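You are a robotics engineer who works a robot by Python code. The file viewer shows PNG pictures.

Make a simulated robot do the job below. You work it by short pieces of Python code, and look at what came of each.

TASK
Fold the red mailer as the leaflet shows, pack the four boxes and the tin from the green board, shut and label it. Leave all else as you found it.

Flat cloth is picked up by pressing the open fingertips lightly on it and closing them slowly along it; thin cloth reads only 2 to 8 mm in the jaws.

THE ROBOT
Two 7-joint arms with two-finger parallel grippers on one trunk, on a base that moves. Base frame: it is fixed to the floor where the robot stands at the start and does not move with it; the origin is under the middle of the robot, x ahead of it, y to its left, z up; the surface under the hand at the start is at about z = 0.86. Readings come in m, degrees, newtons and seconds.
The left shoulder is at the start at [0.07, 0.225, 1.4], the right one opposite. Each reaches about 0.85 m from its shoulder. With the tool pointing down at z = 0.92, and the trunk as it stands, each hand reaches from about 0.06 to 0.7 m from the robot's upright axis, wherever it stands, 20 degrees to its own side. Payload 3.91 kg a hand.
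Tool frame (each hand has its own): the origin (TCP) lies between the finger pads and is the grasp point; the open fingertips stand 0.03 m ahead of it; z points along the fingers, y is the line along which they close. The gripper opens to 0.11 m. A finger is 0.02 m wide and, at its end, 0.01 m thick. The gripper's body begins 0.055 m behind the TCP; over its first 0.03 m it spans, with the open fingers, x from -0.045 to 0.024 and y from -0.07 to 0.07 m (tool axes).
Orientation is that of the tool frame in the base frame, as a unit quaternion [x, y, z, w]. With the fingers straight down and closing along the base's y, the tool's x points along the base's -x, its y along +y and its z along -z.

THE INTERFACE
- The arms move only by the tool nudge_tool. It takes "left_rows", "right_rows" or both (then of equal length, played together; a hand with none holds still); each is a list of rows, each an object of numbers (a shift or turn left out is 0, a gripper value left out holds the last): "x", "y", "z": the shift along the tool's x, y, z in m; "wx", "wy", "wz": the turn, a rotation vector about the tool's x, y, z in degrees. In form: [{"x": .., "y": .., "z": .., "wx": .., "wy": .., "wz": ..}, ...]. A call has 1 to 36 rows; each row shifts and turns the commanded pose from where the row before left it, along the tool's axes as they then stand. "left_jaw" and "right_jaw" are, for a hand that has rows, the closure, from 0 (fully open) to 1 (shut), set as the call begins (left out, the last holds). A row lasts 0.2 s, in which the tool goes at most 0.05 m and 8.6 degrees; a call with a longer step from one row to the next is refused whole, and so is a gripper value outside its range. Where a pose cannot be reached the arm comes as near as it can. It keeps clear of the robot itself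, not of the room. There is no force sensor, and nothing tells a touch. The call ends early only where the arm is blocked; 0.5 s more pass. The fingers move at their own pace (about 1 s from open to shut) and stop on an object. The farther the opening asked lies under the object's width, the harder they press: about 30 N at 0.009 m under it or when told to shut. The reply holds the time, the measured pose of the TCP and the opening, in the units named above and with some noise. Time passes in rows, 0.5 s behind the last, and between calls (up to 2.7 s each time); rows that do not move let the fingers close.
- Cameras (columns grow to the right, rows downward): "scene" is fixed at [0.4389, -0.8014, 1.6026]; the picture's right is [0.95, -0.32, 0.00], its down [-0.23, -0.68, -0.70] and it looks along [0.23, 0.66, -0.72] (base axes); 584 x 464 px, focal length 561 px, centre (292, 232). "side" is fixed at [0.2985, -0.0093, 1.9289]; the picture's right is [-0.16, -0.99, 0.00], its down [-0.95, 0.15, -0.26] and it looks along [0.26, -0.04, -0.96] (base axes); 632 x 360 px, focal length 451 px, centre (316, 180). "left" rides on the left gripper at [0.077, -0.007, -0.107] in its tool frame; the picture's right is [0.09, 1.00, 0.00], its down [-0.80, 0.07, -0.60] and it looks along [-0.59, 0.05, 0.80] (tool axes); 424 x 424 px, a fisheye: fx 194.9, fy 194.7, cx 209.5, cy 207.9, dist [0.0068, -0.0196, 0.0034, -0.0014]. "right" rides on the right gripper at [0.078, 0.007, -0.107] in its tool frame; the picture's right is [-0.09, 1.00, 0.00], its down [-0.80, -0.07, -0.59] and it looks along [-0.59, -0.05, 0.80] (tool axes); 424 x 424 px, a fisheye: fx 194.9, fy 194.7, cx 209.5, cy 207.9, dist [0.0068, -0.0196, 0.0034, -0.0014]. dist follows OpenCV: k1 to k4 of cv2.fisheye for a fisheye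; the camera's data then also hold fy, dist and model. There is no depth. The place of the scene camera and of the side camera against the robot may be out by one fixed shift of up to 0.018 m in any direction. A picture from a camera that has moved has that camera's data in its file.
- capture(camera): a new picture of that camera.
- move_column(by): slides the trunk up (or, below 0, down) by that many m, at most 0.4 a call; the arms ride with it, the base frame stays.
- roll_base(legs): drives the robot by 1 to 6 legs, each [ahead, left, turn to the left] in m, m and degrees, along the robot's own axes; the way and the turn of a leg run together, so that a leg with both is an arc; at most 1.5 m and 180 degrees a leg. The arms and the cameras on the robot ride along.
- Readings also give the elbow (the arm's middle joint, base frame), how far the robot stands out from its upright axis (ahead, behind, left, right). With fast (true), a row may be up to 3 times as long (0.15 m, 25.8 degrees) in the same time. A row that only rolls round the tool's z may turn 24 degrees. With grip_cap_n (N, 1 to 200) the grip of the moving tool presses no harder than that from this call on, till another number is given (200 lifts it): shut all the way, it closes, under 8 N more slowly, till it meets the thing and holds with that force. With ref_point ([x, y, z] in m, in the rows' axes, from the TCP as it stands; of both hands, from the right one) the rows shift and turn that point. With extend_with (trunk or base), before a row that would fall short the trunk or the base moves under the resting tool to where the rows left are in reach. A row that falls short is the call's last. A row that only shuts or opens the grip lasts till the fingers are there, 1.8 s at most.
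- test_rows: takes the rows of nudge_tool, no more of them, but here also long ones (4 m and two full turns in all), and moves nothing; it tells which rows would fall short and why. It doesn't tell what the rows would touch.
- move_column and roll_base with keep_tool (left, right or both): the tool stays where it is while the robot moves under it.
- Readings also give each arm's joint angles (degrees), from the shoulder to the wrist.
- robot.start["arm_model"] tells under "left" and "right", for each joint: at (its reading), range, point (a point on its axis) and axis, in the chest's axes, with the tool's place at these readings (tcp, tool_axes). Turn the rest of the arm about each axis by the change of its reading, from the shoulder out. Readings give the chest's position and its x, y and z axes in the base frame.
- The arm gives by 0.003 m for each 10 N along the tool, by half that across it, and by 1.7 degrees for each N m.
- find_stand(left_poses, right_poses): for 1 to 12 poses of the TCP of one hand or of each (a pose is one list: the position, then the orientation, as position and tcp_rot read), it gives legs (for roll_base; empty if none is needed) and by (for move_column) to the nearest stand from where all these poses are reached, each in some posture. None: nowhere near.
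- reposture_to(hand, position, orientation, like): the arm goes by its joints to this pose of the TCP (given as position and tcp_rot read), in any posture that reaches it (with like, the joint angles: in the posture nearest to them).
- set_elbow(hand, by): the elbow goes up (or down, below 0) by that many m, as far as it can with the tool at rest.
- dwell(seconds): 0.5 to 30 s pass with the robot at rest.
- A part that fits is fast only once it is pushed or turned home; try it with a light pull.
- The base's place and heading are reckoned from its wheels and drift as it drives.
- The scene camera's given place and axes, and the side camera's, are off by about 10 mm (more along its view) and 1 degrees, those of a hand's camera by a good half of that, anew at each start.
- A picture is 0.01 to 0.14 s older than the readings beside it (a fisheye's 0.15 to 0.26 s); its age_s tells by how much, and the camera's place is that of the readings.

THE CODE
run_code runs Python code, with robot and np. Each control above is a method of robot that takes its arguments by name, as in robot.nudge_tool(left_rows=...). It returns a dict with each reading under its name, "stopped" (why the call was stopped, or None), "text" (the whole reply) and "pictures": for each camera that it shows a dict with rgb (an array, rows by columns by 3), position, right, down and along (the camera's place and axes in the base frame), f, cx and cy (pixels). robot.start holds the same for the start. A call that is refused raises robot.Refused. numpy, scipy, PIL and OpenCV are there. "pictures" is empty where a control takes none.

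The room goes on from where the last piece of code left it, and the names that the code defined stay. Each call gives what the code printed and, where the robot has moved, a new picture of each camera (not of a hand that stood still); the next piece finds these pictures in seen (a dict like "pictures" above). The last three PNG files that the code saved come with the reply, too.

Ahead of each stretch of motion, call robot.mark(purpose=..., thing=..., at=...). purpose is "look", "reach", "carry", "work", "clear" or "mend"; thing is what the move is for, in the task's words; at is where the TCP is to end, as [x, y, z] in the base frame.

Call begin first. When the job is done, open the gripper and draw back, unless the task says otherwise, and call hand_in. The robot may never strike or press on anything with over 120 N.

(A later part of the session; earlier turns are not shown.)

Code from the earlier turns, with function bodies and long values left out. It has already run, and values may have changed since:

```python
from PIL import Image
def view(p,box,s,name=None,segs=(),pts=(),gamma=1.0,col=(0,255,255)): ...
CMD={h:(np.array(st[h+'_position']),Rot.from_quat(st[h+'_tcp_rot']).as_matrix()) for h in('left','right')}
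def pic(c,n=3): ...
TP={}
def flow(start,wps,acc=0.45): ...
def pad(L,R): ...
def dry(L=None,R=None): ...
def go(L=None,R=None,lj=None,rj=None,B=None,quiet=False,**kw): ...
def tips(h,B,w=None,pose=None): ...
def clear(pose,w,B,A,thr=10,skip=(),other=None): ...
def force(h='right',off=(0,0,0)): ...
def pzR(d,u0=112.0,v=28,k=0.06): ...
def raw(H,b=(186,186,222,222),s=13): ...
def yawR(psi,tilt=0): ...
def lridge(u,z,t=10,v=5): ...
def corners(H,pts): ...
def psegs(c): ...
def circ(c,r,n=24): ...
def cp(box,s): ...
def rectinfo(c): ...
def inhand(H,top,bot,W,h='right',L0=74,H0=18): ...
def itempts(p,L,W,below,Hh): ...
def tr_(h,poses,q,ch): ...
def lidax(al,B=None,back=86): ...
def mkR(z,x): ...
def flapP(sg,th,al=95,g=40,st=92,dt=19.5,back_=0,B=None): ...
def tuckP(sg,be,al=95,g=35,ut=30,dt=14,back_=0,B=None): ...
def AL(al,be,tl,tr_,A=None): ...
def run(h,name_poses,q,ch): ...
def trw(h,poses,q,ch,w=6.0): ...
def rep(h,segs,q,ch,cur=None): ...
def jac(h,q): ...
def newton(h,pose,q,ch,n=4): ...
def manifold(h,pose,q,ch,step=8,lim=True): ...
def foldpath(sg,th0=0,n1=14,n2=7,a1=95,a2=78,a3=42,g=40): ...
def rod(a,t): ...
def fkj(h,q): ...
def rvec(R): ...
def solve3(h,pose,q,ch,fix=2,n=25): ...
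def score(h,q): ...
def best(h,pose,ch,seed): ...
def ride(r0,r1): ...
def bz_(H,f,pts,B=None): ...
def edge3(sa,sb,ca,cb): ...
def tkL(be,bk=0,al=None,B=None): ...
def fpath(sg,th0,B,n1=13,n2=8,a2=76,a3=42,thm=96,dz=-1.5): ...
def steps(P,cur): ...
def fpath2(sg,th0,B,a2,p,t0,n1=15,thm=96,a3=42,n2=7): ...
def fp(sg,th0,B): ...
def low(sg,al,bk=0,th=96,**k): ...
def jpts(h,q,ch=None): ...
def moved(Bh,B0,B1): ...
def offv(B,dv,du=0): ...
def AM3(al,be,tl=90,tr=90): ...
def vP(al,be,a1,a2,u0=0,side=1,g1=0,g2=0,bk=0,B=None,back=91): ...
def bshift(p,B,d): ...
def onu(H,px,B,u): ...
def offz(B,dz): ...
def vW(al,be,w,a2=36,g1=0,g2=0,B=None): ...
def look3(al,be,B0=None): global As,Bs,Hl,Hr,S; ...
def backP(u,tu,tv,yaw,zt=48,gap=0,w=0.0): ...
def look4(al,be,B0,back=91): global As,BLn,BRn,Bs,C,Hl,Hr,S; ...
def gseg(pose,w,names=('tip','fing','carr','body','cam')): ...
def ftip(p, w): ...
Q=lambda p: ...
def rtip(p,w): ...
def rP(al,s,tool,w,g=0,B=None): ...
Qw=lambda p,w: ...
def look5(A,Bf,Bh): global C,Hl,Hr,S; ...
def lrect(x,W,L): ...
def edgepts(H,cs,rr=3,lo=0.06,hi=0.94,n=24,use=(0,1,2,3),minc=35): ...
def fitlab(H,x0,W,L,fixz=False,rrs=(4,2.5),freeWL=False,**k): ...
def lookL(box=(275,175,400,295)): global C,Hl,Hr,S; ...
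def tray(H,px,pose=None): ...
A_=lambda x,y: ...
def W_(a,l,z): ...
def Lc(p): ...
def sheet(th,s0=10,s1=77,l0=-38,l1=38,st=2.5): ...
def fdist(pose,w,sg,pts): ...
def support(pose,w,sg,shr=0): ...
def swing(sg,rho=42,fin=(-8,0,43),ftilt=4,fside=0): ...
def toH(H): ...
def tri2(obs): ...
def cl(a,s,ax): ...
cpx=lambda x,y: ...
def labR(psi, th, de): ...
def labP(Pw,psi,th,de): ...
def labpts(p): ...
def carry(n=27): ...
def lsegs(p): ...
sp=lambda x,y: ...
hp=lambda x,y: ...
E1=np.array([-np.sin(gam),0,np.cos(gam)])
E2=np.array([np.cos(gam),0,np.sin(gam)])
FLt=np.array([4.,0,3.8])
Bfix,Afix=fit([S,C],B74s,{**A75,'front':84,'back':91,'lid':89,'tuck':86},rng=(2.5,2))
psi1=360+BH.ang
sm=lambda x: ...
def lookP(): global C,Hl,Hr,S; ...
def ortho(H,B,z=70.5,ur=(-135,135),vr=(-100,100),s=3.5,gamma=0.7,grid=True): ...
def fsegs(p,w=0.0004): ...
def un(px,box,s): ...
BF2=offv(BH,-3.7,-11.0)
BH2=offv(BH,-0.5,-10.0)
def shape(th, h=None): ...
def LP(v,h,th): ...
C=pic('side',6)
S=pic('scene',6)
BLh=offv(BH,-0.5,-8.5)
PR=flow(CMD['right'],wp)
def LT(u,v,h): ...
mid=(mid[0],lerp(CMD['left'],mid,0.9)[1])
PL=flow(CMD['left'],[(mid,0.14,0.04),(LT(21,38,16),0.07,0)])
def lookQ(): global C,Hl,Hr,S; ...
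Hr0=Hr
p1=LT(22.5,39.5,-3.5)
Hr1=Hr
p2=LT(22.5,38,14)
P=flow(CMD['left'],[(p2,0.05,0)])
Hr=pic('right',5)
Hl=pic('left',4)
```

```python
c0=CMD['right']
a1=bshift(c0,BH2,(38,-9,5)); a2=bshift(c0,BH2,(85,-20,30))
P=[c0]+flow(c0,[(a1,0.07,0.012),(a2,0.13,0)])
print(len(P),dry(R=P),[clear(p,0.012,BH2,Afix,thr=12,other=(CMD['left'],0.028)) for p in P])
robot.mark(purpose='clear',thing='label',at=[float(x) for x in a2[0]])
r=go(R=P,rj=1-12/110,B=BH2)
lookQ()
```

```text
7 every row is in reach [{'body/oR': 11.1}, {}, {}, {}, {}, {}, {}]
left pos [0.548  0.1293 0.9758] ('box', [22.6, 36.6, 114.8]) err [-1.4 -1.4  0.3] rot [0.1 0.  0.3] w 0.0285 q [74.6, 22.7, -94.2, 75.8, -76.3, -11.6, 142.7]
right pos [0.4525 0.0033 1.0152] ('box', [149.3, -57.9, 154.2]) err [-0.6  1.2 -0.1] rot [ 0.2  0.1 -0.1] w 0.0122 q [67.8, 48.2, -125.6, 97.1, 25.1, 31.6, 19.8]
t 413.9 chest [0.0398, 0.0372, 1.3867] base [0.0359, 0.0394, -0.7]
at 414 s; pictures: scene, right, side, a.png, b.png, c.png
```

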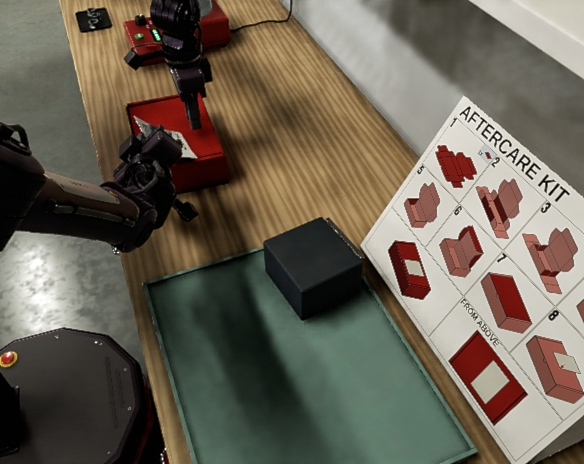

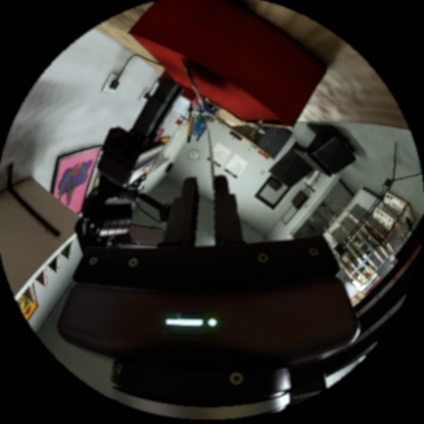

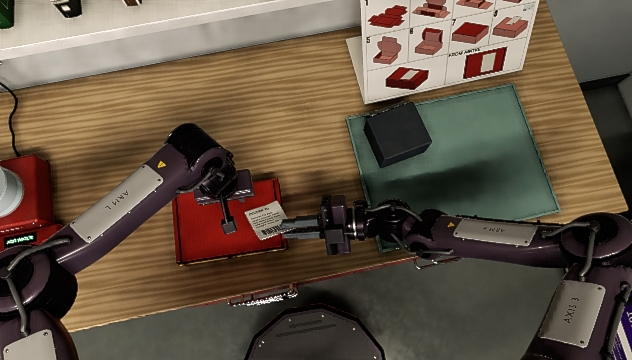

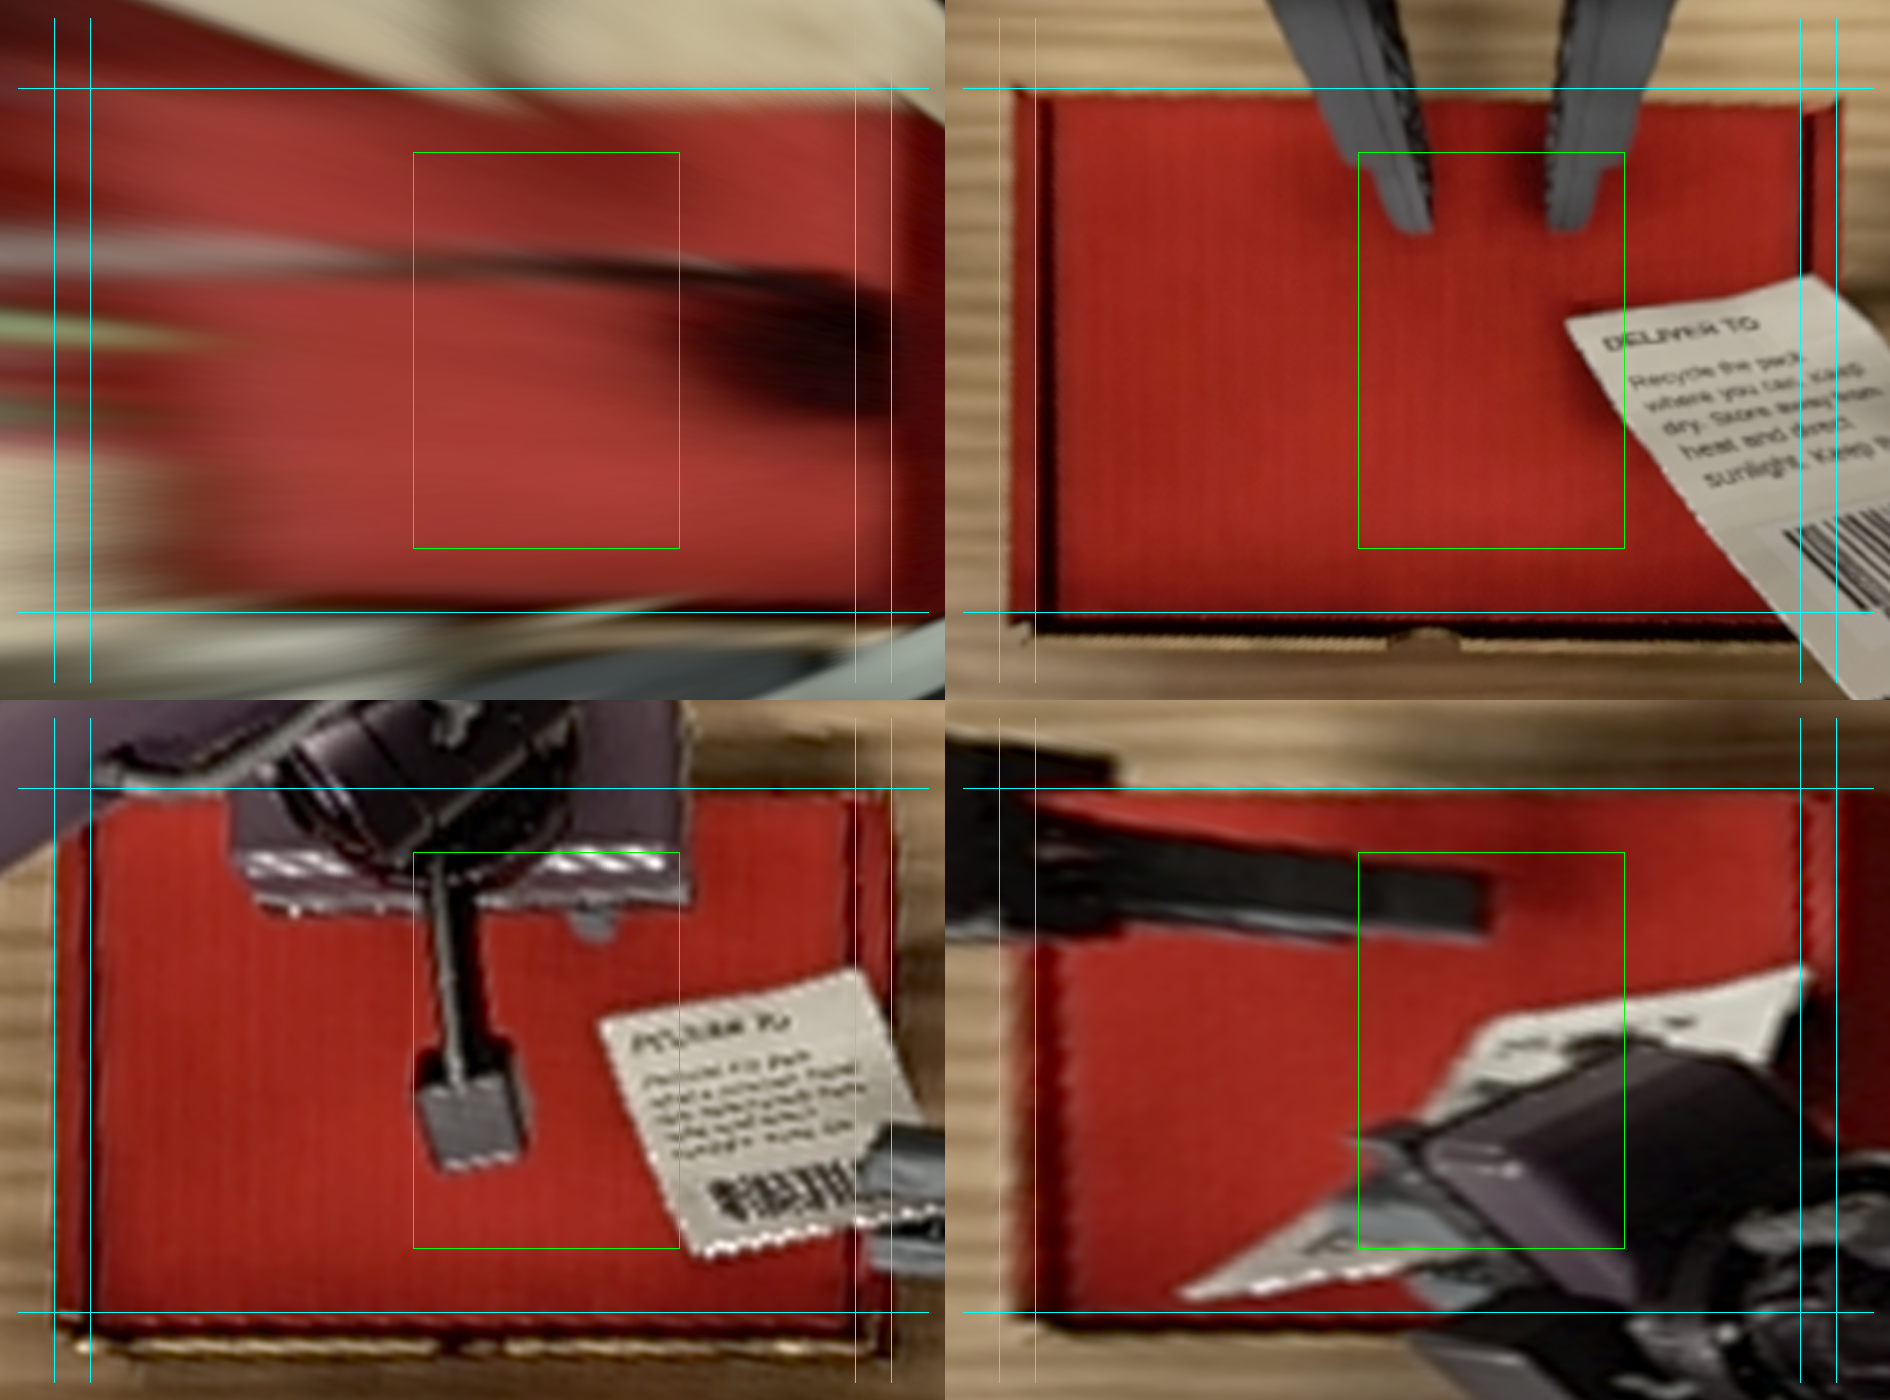

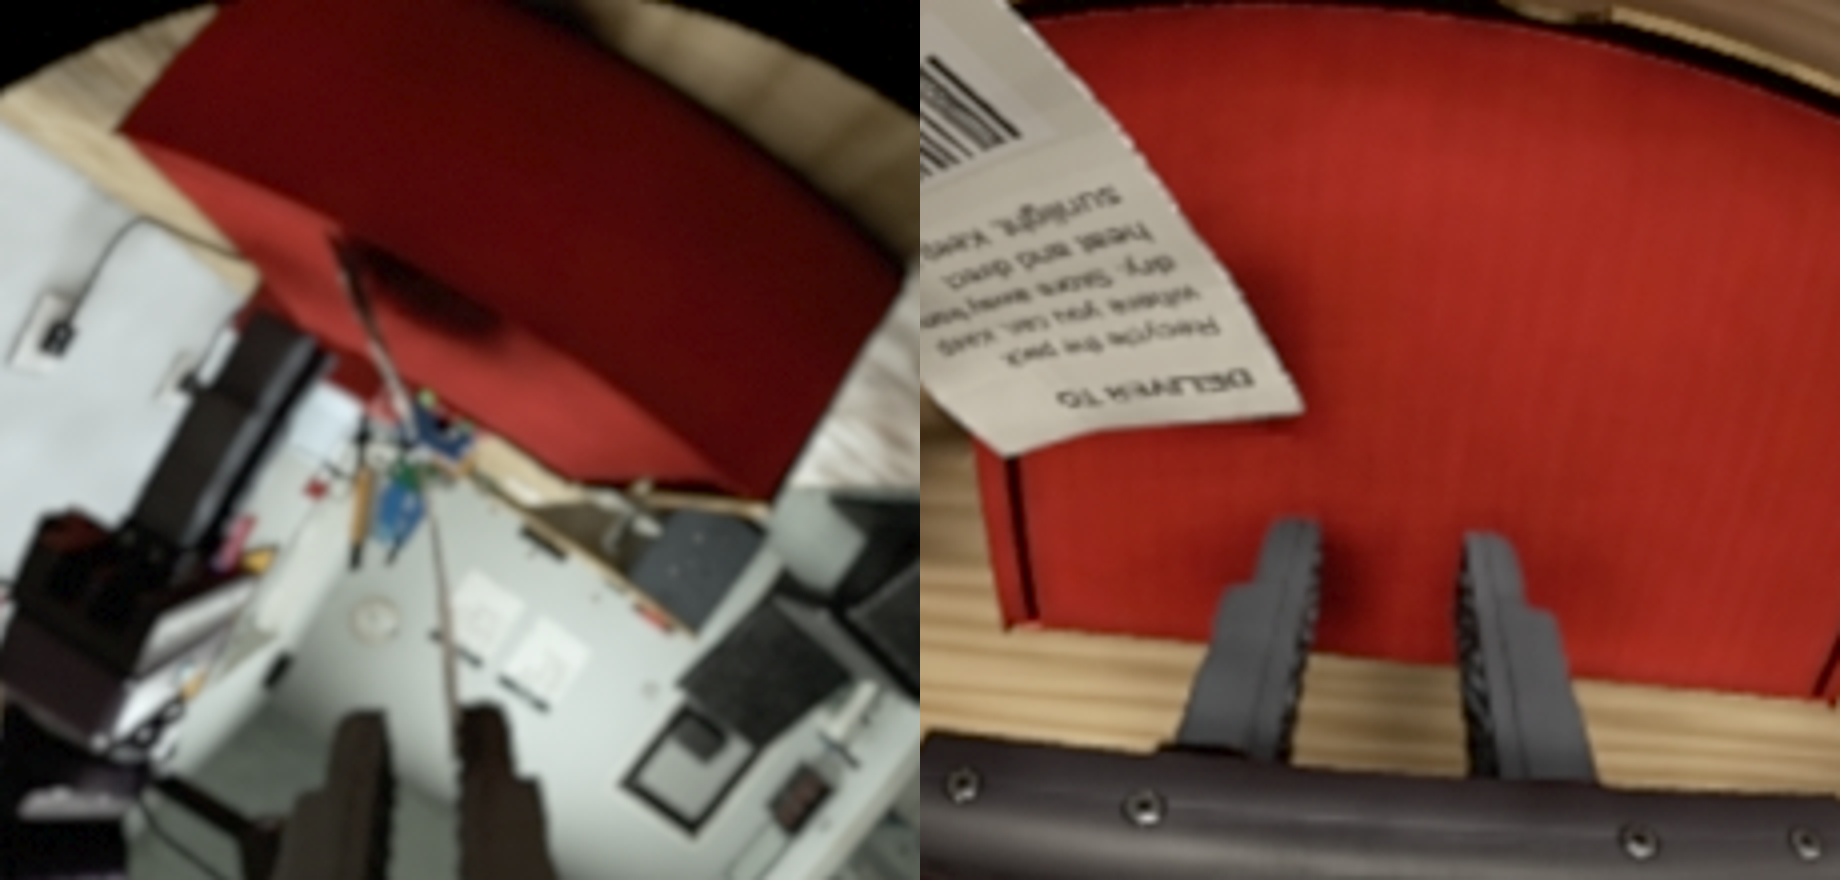

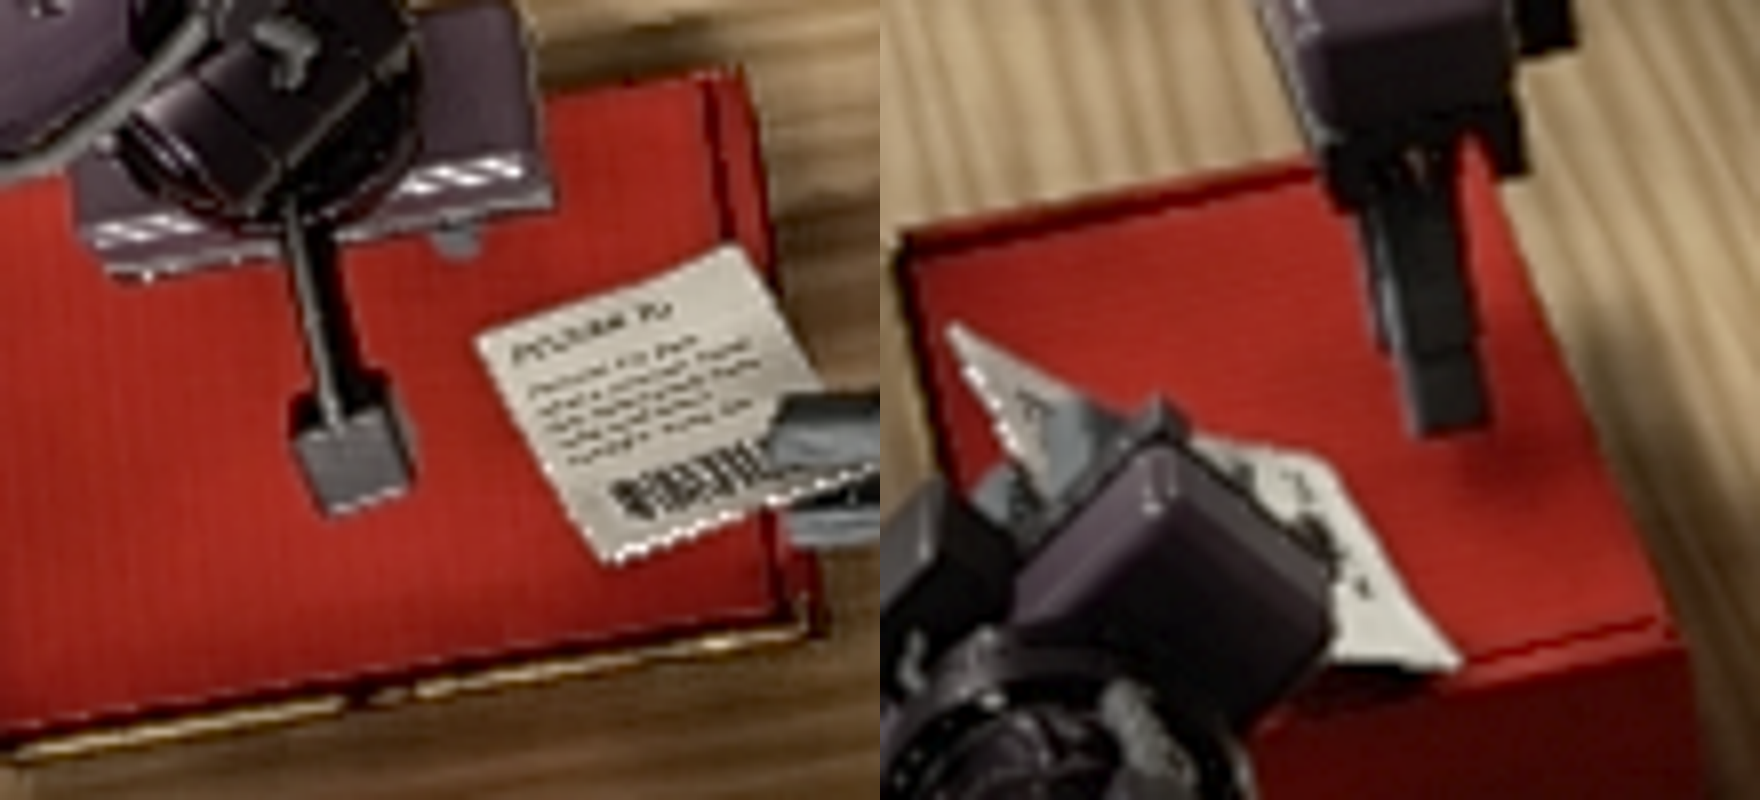

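```python
Hl=pic('left',8); Hr=pic('right',8); C=pic('side',10); S=pic('scene',10)
Image.fromarray(np.hstack([view(Hl,(10,20,210,200),5,None,gamma=0.6),view(Hr,(160,40,270,260),4.091,None,gamma=0.5)[:900]])).save('a.png')
Image.fromarray(np.hstack([view(C,(235,190,325,255),10,None,gamma=0.6),view(S,(120,105,210,170),10,None,gamma=0.6)])).save('b.png')
```

```text
at 414 s; pictures: a.png, b.png
```

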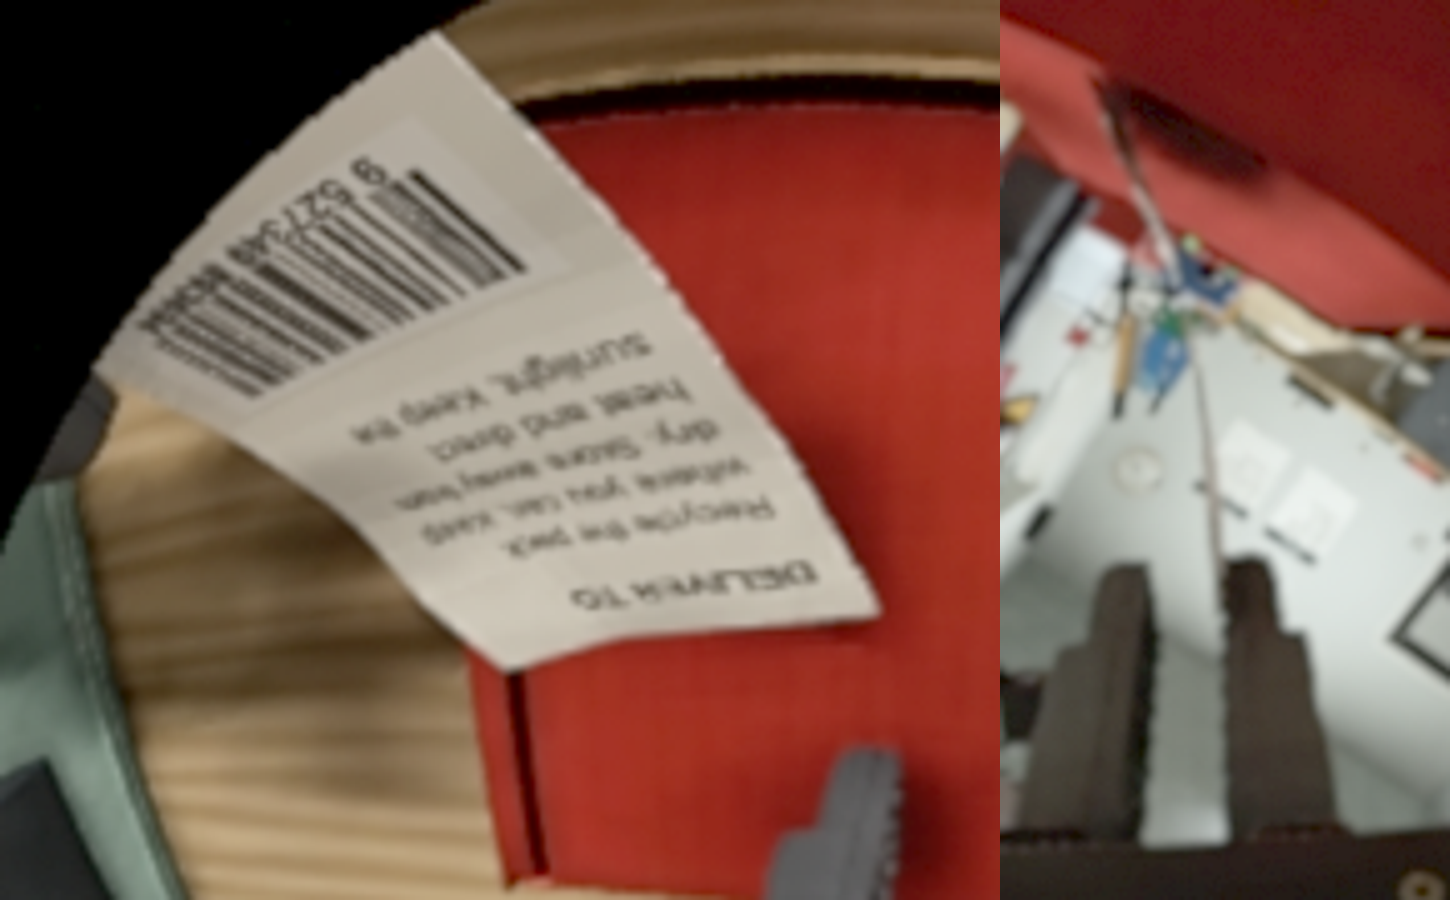

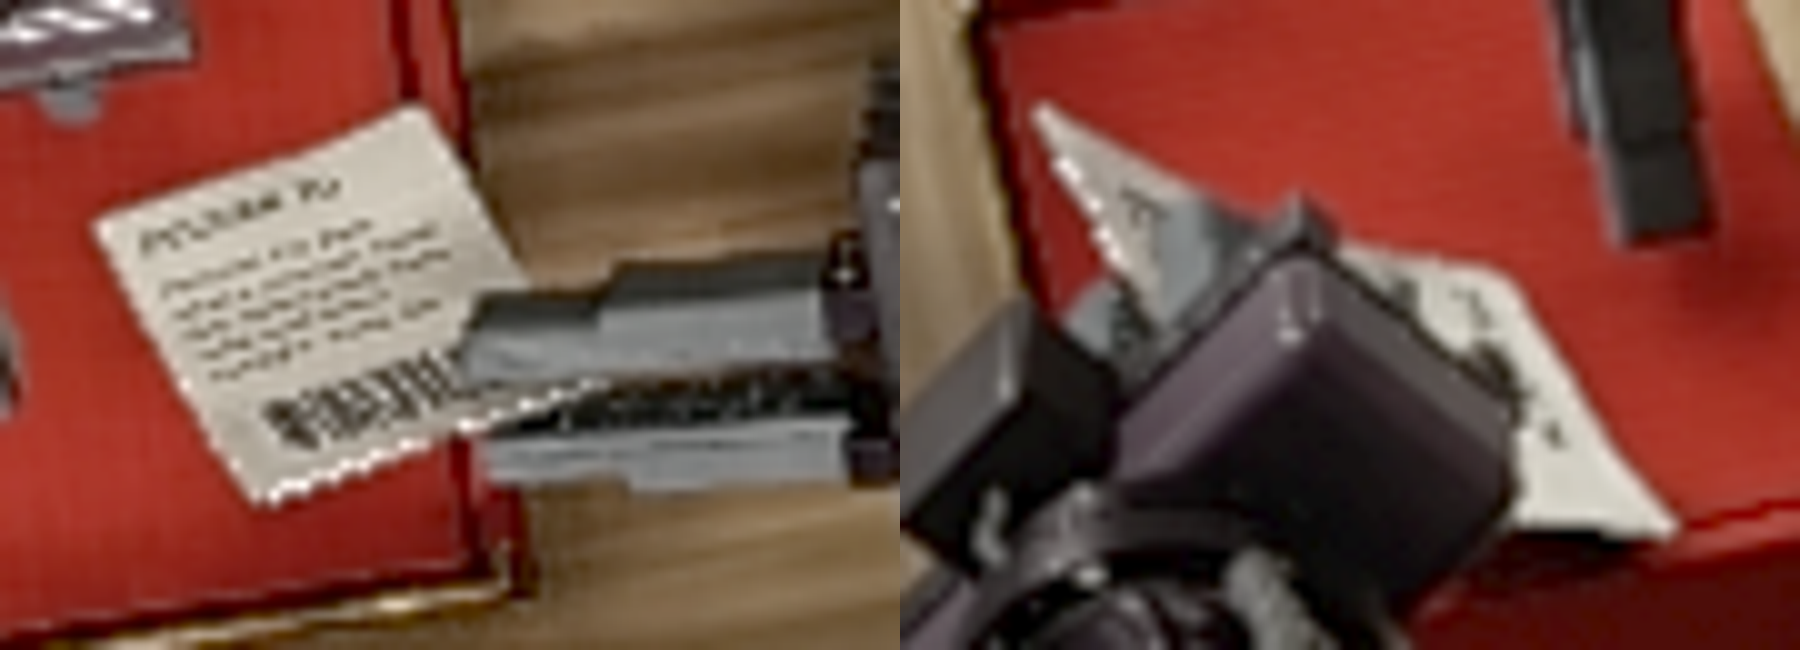

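```python
bc=(235,190,325,255); bs_=(120,105,210,170); bl=(10,20,210,200)
pts={'freeL':((90,224),(1512-900,275),(882,613)),'freeR':((417,102),(1682-900,532),(510,672)),'gripL':((256,508),(1035-900,100),(437,32))}
LPT={}
for n,(a,b,c) in pts.items():
    X,e=tri2([(C,un(a,bc,10)),(S,un(b,bs_,10))]); LPT[n]=BF2.inv(X)
    # with the left camera, frames brought together
    Hq=dict(Hl); Hq['position']=Hl['position']+(BF2.o-offv(BLh,-2.5,2.5).o)
    X2,e2=tri2([(C,un(a,bc,10)),(S,un(b,bs_,10)),(Hq,un(c,bl,5))])
    print(n,np.round(BF2.inv(X),1),e,np.round(BF2.inv(X2),1),e2)
    Xh=BH2.p(*(LPT[n]+np.array([3,3,0]))); print('   in tool',np.round((Xh-TP['right'][0])@TP['right'][1]*1000,1))
print(np.linalg.norm(LPT['freeL']-LPT['freeR']),np.linalg.norm(LPT['freeL']-LPT['gripL']))
print(tips('right',BH2))
Image.fromarray(view(Hr,(180,150,250,260),10,None,gamma=0.4)).save('a.png')
```

```text
freeL [36.3  7.4 80.3] [1.5, 1.5] [37.3  7.2 81.3] [1.7, 1.5, 0.8]
   in tool [ 75.5  -9.3 128.2]
freeR [109.8  24.7  69. ] [0.3, 0.3] [109.8  24.8  69. ] [0.4, 0.2, 0.2]
   in tool [109.8 -15.   60.2]
gripL [ 71.6 -71.4 160.2] [1.7, 1.7] [ 70.2 -70.2 157.6] [2.9, 1.8, 2.4]
   in tool [-26.4   3.7  70.9]
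76.36815909939935 117.64154016913051
[[117.70555753 -48.55887087 166.11568822]
 [121.82740518 -36.41679844 150.76705802]
 [117.8073139  -55.63010588 160.54906617]
 [121.92916154 -43.48803345 145.20043597]
 [117.9452503  -65.21555778 153.00320071]
 [122.06709795 -53.07348535 137.65457051]
 [118.04700667 -72.28679279 147.43657866]
 [122.16885431 -60.14472035 132.08794846]]
at 414 s; pictures: a.png
```

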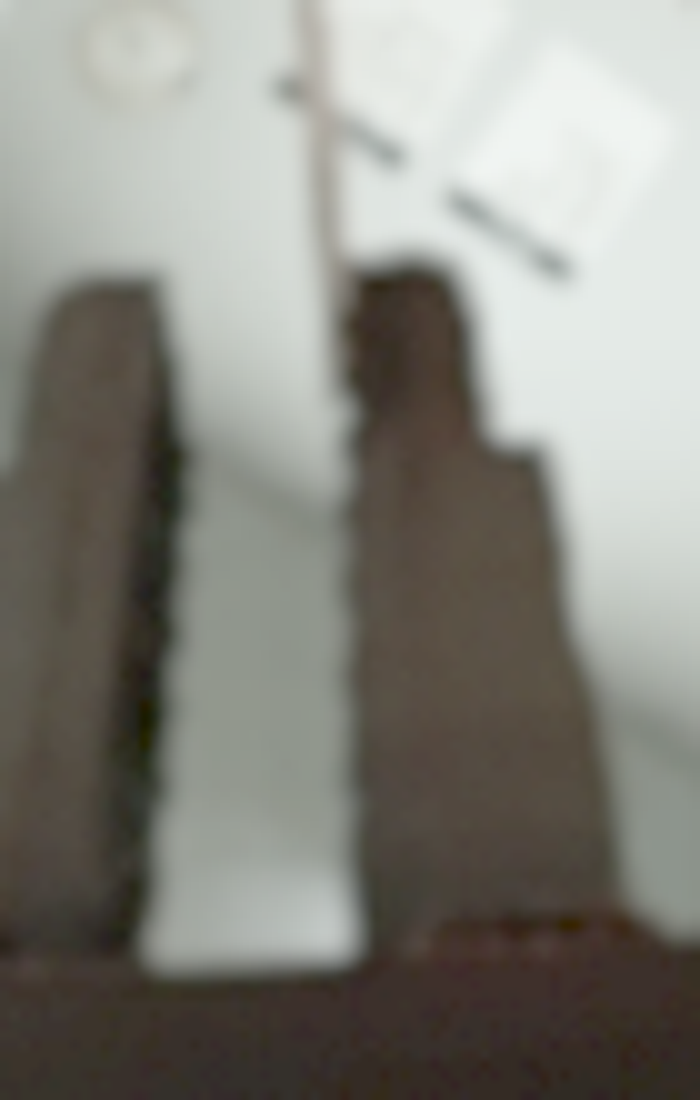

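```python
FLt_old,E1_old,E2_old=FLt.copy(),E1.copy(),E2.copy()
ga=np.radians(29.3); E2=np.array([np.cos(ga),0,np.sin(ga)]); E1=np.array([-np.sin(ga),0,np.cos(ga)]); FLt=np.array([10.8,0,4.6])
psi2=psi1-1.0; DE=1.0
for th,h in((30,91),(30,71),(40,50),(45,40),(40,35),(35,30),(30,25),(25,22),(20,20)):
    s=shape(th,h); vg=56.5-s[2]-1; p=LP(vg,h,th); print(th,h,s,round(vg,1),clear(p,0.0004,BH2,Afix,thr=20),clear(p,0.010,BH2,Afix,thr=12))
c0=CMD['right']; up=bshift(c0,BH2,(-6,0,22)); hov=LP(-32,91,30)
PR=[c0]+flow(c0,[(up,0.06,0.012),(hov,0.11,0)])
l0=CMD['left']; lw=LT(-45,40,62)
PL=[l0]+flow(l0,[(LT(5,39,45),0.12,0.02),(lw,0.12,0)])
print(len(PR),len(PL),dry(L=PL,R=PR))
L_,R_=pad(PL,PR)
for a,b in zip(L_,R_):
    print(np.round(BLh.inv(a[0]+a[1]@np.array([0,0,0.03])),0),np.round(BH2.inv(lsegs(b)[2][0])),np.round(BH2.inv(lsegs(b)[3][0])),clear(a,0.03,BLh,Afix,thr=12,other=(b,0.0004)),clear(b,0.0004,BH2,Afix,thr=12))
```

```text
30 91 (array([41.9, 44.8]), np.float64(70.5), np.float64(87.4), 0) -31.9 {} {}
30 71 (array([41.9, 44.8]), np.float64(70.5), np.float64(87.4), 0) -31.9 {} {}
40 50 (array([25.7, 14.5]), np.float64(50.0), np.float64(99.3), np.float64(1.93)) -43.8 {} {}
45 40 (array([19. ,  1.7]), np.float64(40.0), np.float64(99.9), np.float64(2.64)) -44.4 {} {}
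40 35 (array([16.3,  0.3]), np.float64(35.0), np.float64(102.7), np.float64(2.48)) -47.2 {'body/front': 15.0, 'body/eFR': 15.6, 'body/oR': 17.3} {}
35 30 (array([13.8, -0.9]), np.float64(30.0), np.float64(105.1), np.float64(2.32)) -49.6 {'body/front': 10.1, 'tip/lid': 17.1, 'fing/lid': 19.4, 'body/lid': 18.5, 'body/eFR': 10.6, 'body/oR': 12.2, 'body/rR': 15.4, 'body/iR': 17.6} {'body/front': 10.1, 'body/eFR': 10.6}
30 25 (array([11.4, -2. ]), np.float64(25.0), np.float64(107.2), np.float64(2.15)) -51.7 {'body/front': 6.9, 'tip/lid': 12.5, 'fing/lid': 13.9, 'body/lid': 15.7, 'body/eFR': 7.2, 'body/dR': 19.1, 'body/oR': 7.9, 'body/rR': 11.3, 'body/iR': 14.2} {'body/front': 6.9, 'tip/lid': 8.4, 'fing/lid': 9.8, 'body/eFR': 7.2, 'body/oR': 7.9, 'body/rR': 11.3}
25 22 (array([10.4, -1. ]), np.float64(22.0), np.float64(108.9), np.float64(1.91)) -53.4 {'body/front': 5.2, 'tip/lid': 10.1, 'fing/lid': 10.6, 'carr/lid': 19.6, 'body/lid': 14.2, 'fing/tuck': 17.5, 'body/tuck': 19.0, 'body/eFR': 5.5, 'body/dR': 17.3, 'body/oR': 5.2, 'body/rR': 8.6, 'body/iR': 12.1} {'body/front': 5.2, 'tip/lid': 5.9, 'fing/lid': 6.3, 'body/eFR': 5.5, 'body/oR': 5.2, 'body/rR': 8.6}
20 20 (array([10. ,  0.9]), np.float64(20.0), np.float64(110.2), np.float64(1.62)) -54.7 {'fing/front': 18.9, 'carr/front': 18.6, 'body/front': 3.9, 'tip/lid': 8.7, 'fing/lid': 8.3, 'carr/lid': 15.5, 'body/lid': 13.2, 'tip/tuck': 18.9, 'fing/tuck': 13.9, 'carr/tuck': 16.2, 'body/tuck': 17.9, 'carr/eFR': 19.8, 'body/eFR': 4.1, 'carr/dR': 17.5, 'body/dR': 16.1, 'carr/oR': 18.3, 'body/oR': 3.4, 'carr/rR': 17.1, 'body/rR': 6.6, 'carr/iR': 17.1, 'body/iR': 10.8} {'body/front': 3.9, 'tip/lid': 4.5, 'fing/lid': 3.8, 'carr/lid': 11.6, 'fing/tuck': 9.1, 'body/eFR': 4.1, 'body/oR': 3.4, 'body/rR': 6.6, 'body/iR': 10.8}
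11 6 every row is in reach
[23. 38. 85.] [41. -1. 77.] [114.  14.  60.] {} {}
[16. 38. 96.] [39. -1. 87.] [111.  14.  70.] {} {}
[  3.  39. 112.] [33.  2. 98.] [106.  17.  82.] {} {}
[-15.  39. 122.] [27. 12. 98.] [100.  24.  84.] {} {}
[-34.  40. 129.] [20. 21. 98.] [95. 32. 86.] {} {}
[-45.  40. 132.] [14. 30. 98.] [89. 39. 89.] {} {}
[-45.  40. 132.] [ 8. 39. 98.] [84. 46. 92.] {} {}
[-45.  40. 132.] [ 3. 48. 99.] [78. 53. 95.] {} {}
[-45.  40. 132.] [ -3.  56. 101.] [73. 59. 99.] {} {}
[-45.  40. 132.] [ -9.  64. 102.] [ 67.  65. 102.] {} {}
[-45.  40. 132.] [-12.  70. 104.] [ 64.  69. 105.] {} {}
at 414 s; pictures: scene, side
```

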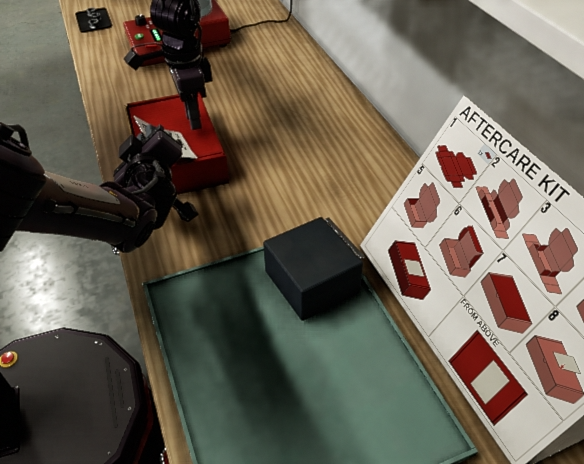

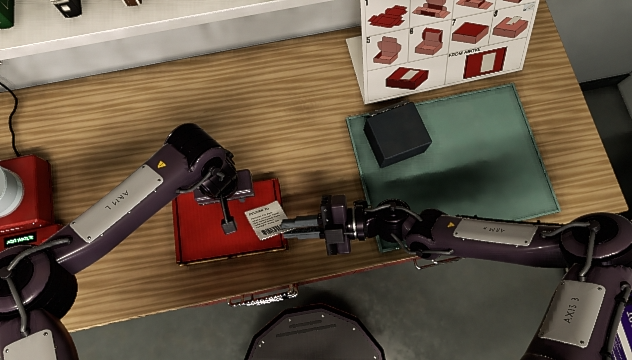

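```python
up=bshift(c0,BH2,(-6,0,28))
PR=[c0]+flow(c0,[(up,0.06,0.012),(hov,0.10,0)])
print(dry(L=PL,R=PR))
robot.mark(purpose='mend',thing='label',at=[float(x) for x in hov[0]])
r=go(L=PL,R=PR,rj=1.0,B=BH2)
lookQ()
```

```text
every row is in reach
left pos [0.5501 0.1971 1.0233] ('box', [-45.2, 38.3, 162.3]) err [-1.7 -1.7 -0.2] rot [0.2 0.  0.2] w 0.0285 q [87.0, 33.7, -103.2, 86.6, -74.8, -2.0, 143.5]
right pos [0.4716 0.0922 1.0293] ('box', [60.2, -39.5, 168.3]) err [-0.3 -0.4  1. ] rot [ 0.3 -0.1  0.1] w 0.0 q [66.0, 37.6, -122.5, 105.4, 28.9, -5.7, -3.4]
t 417.3 chest [0.0407, 0.0378, 1.384] base [0.0359, 0.0394, -0.7]
at 417 s; pictures: scene, right, left, side, a.png, b.png, c.png
```

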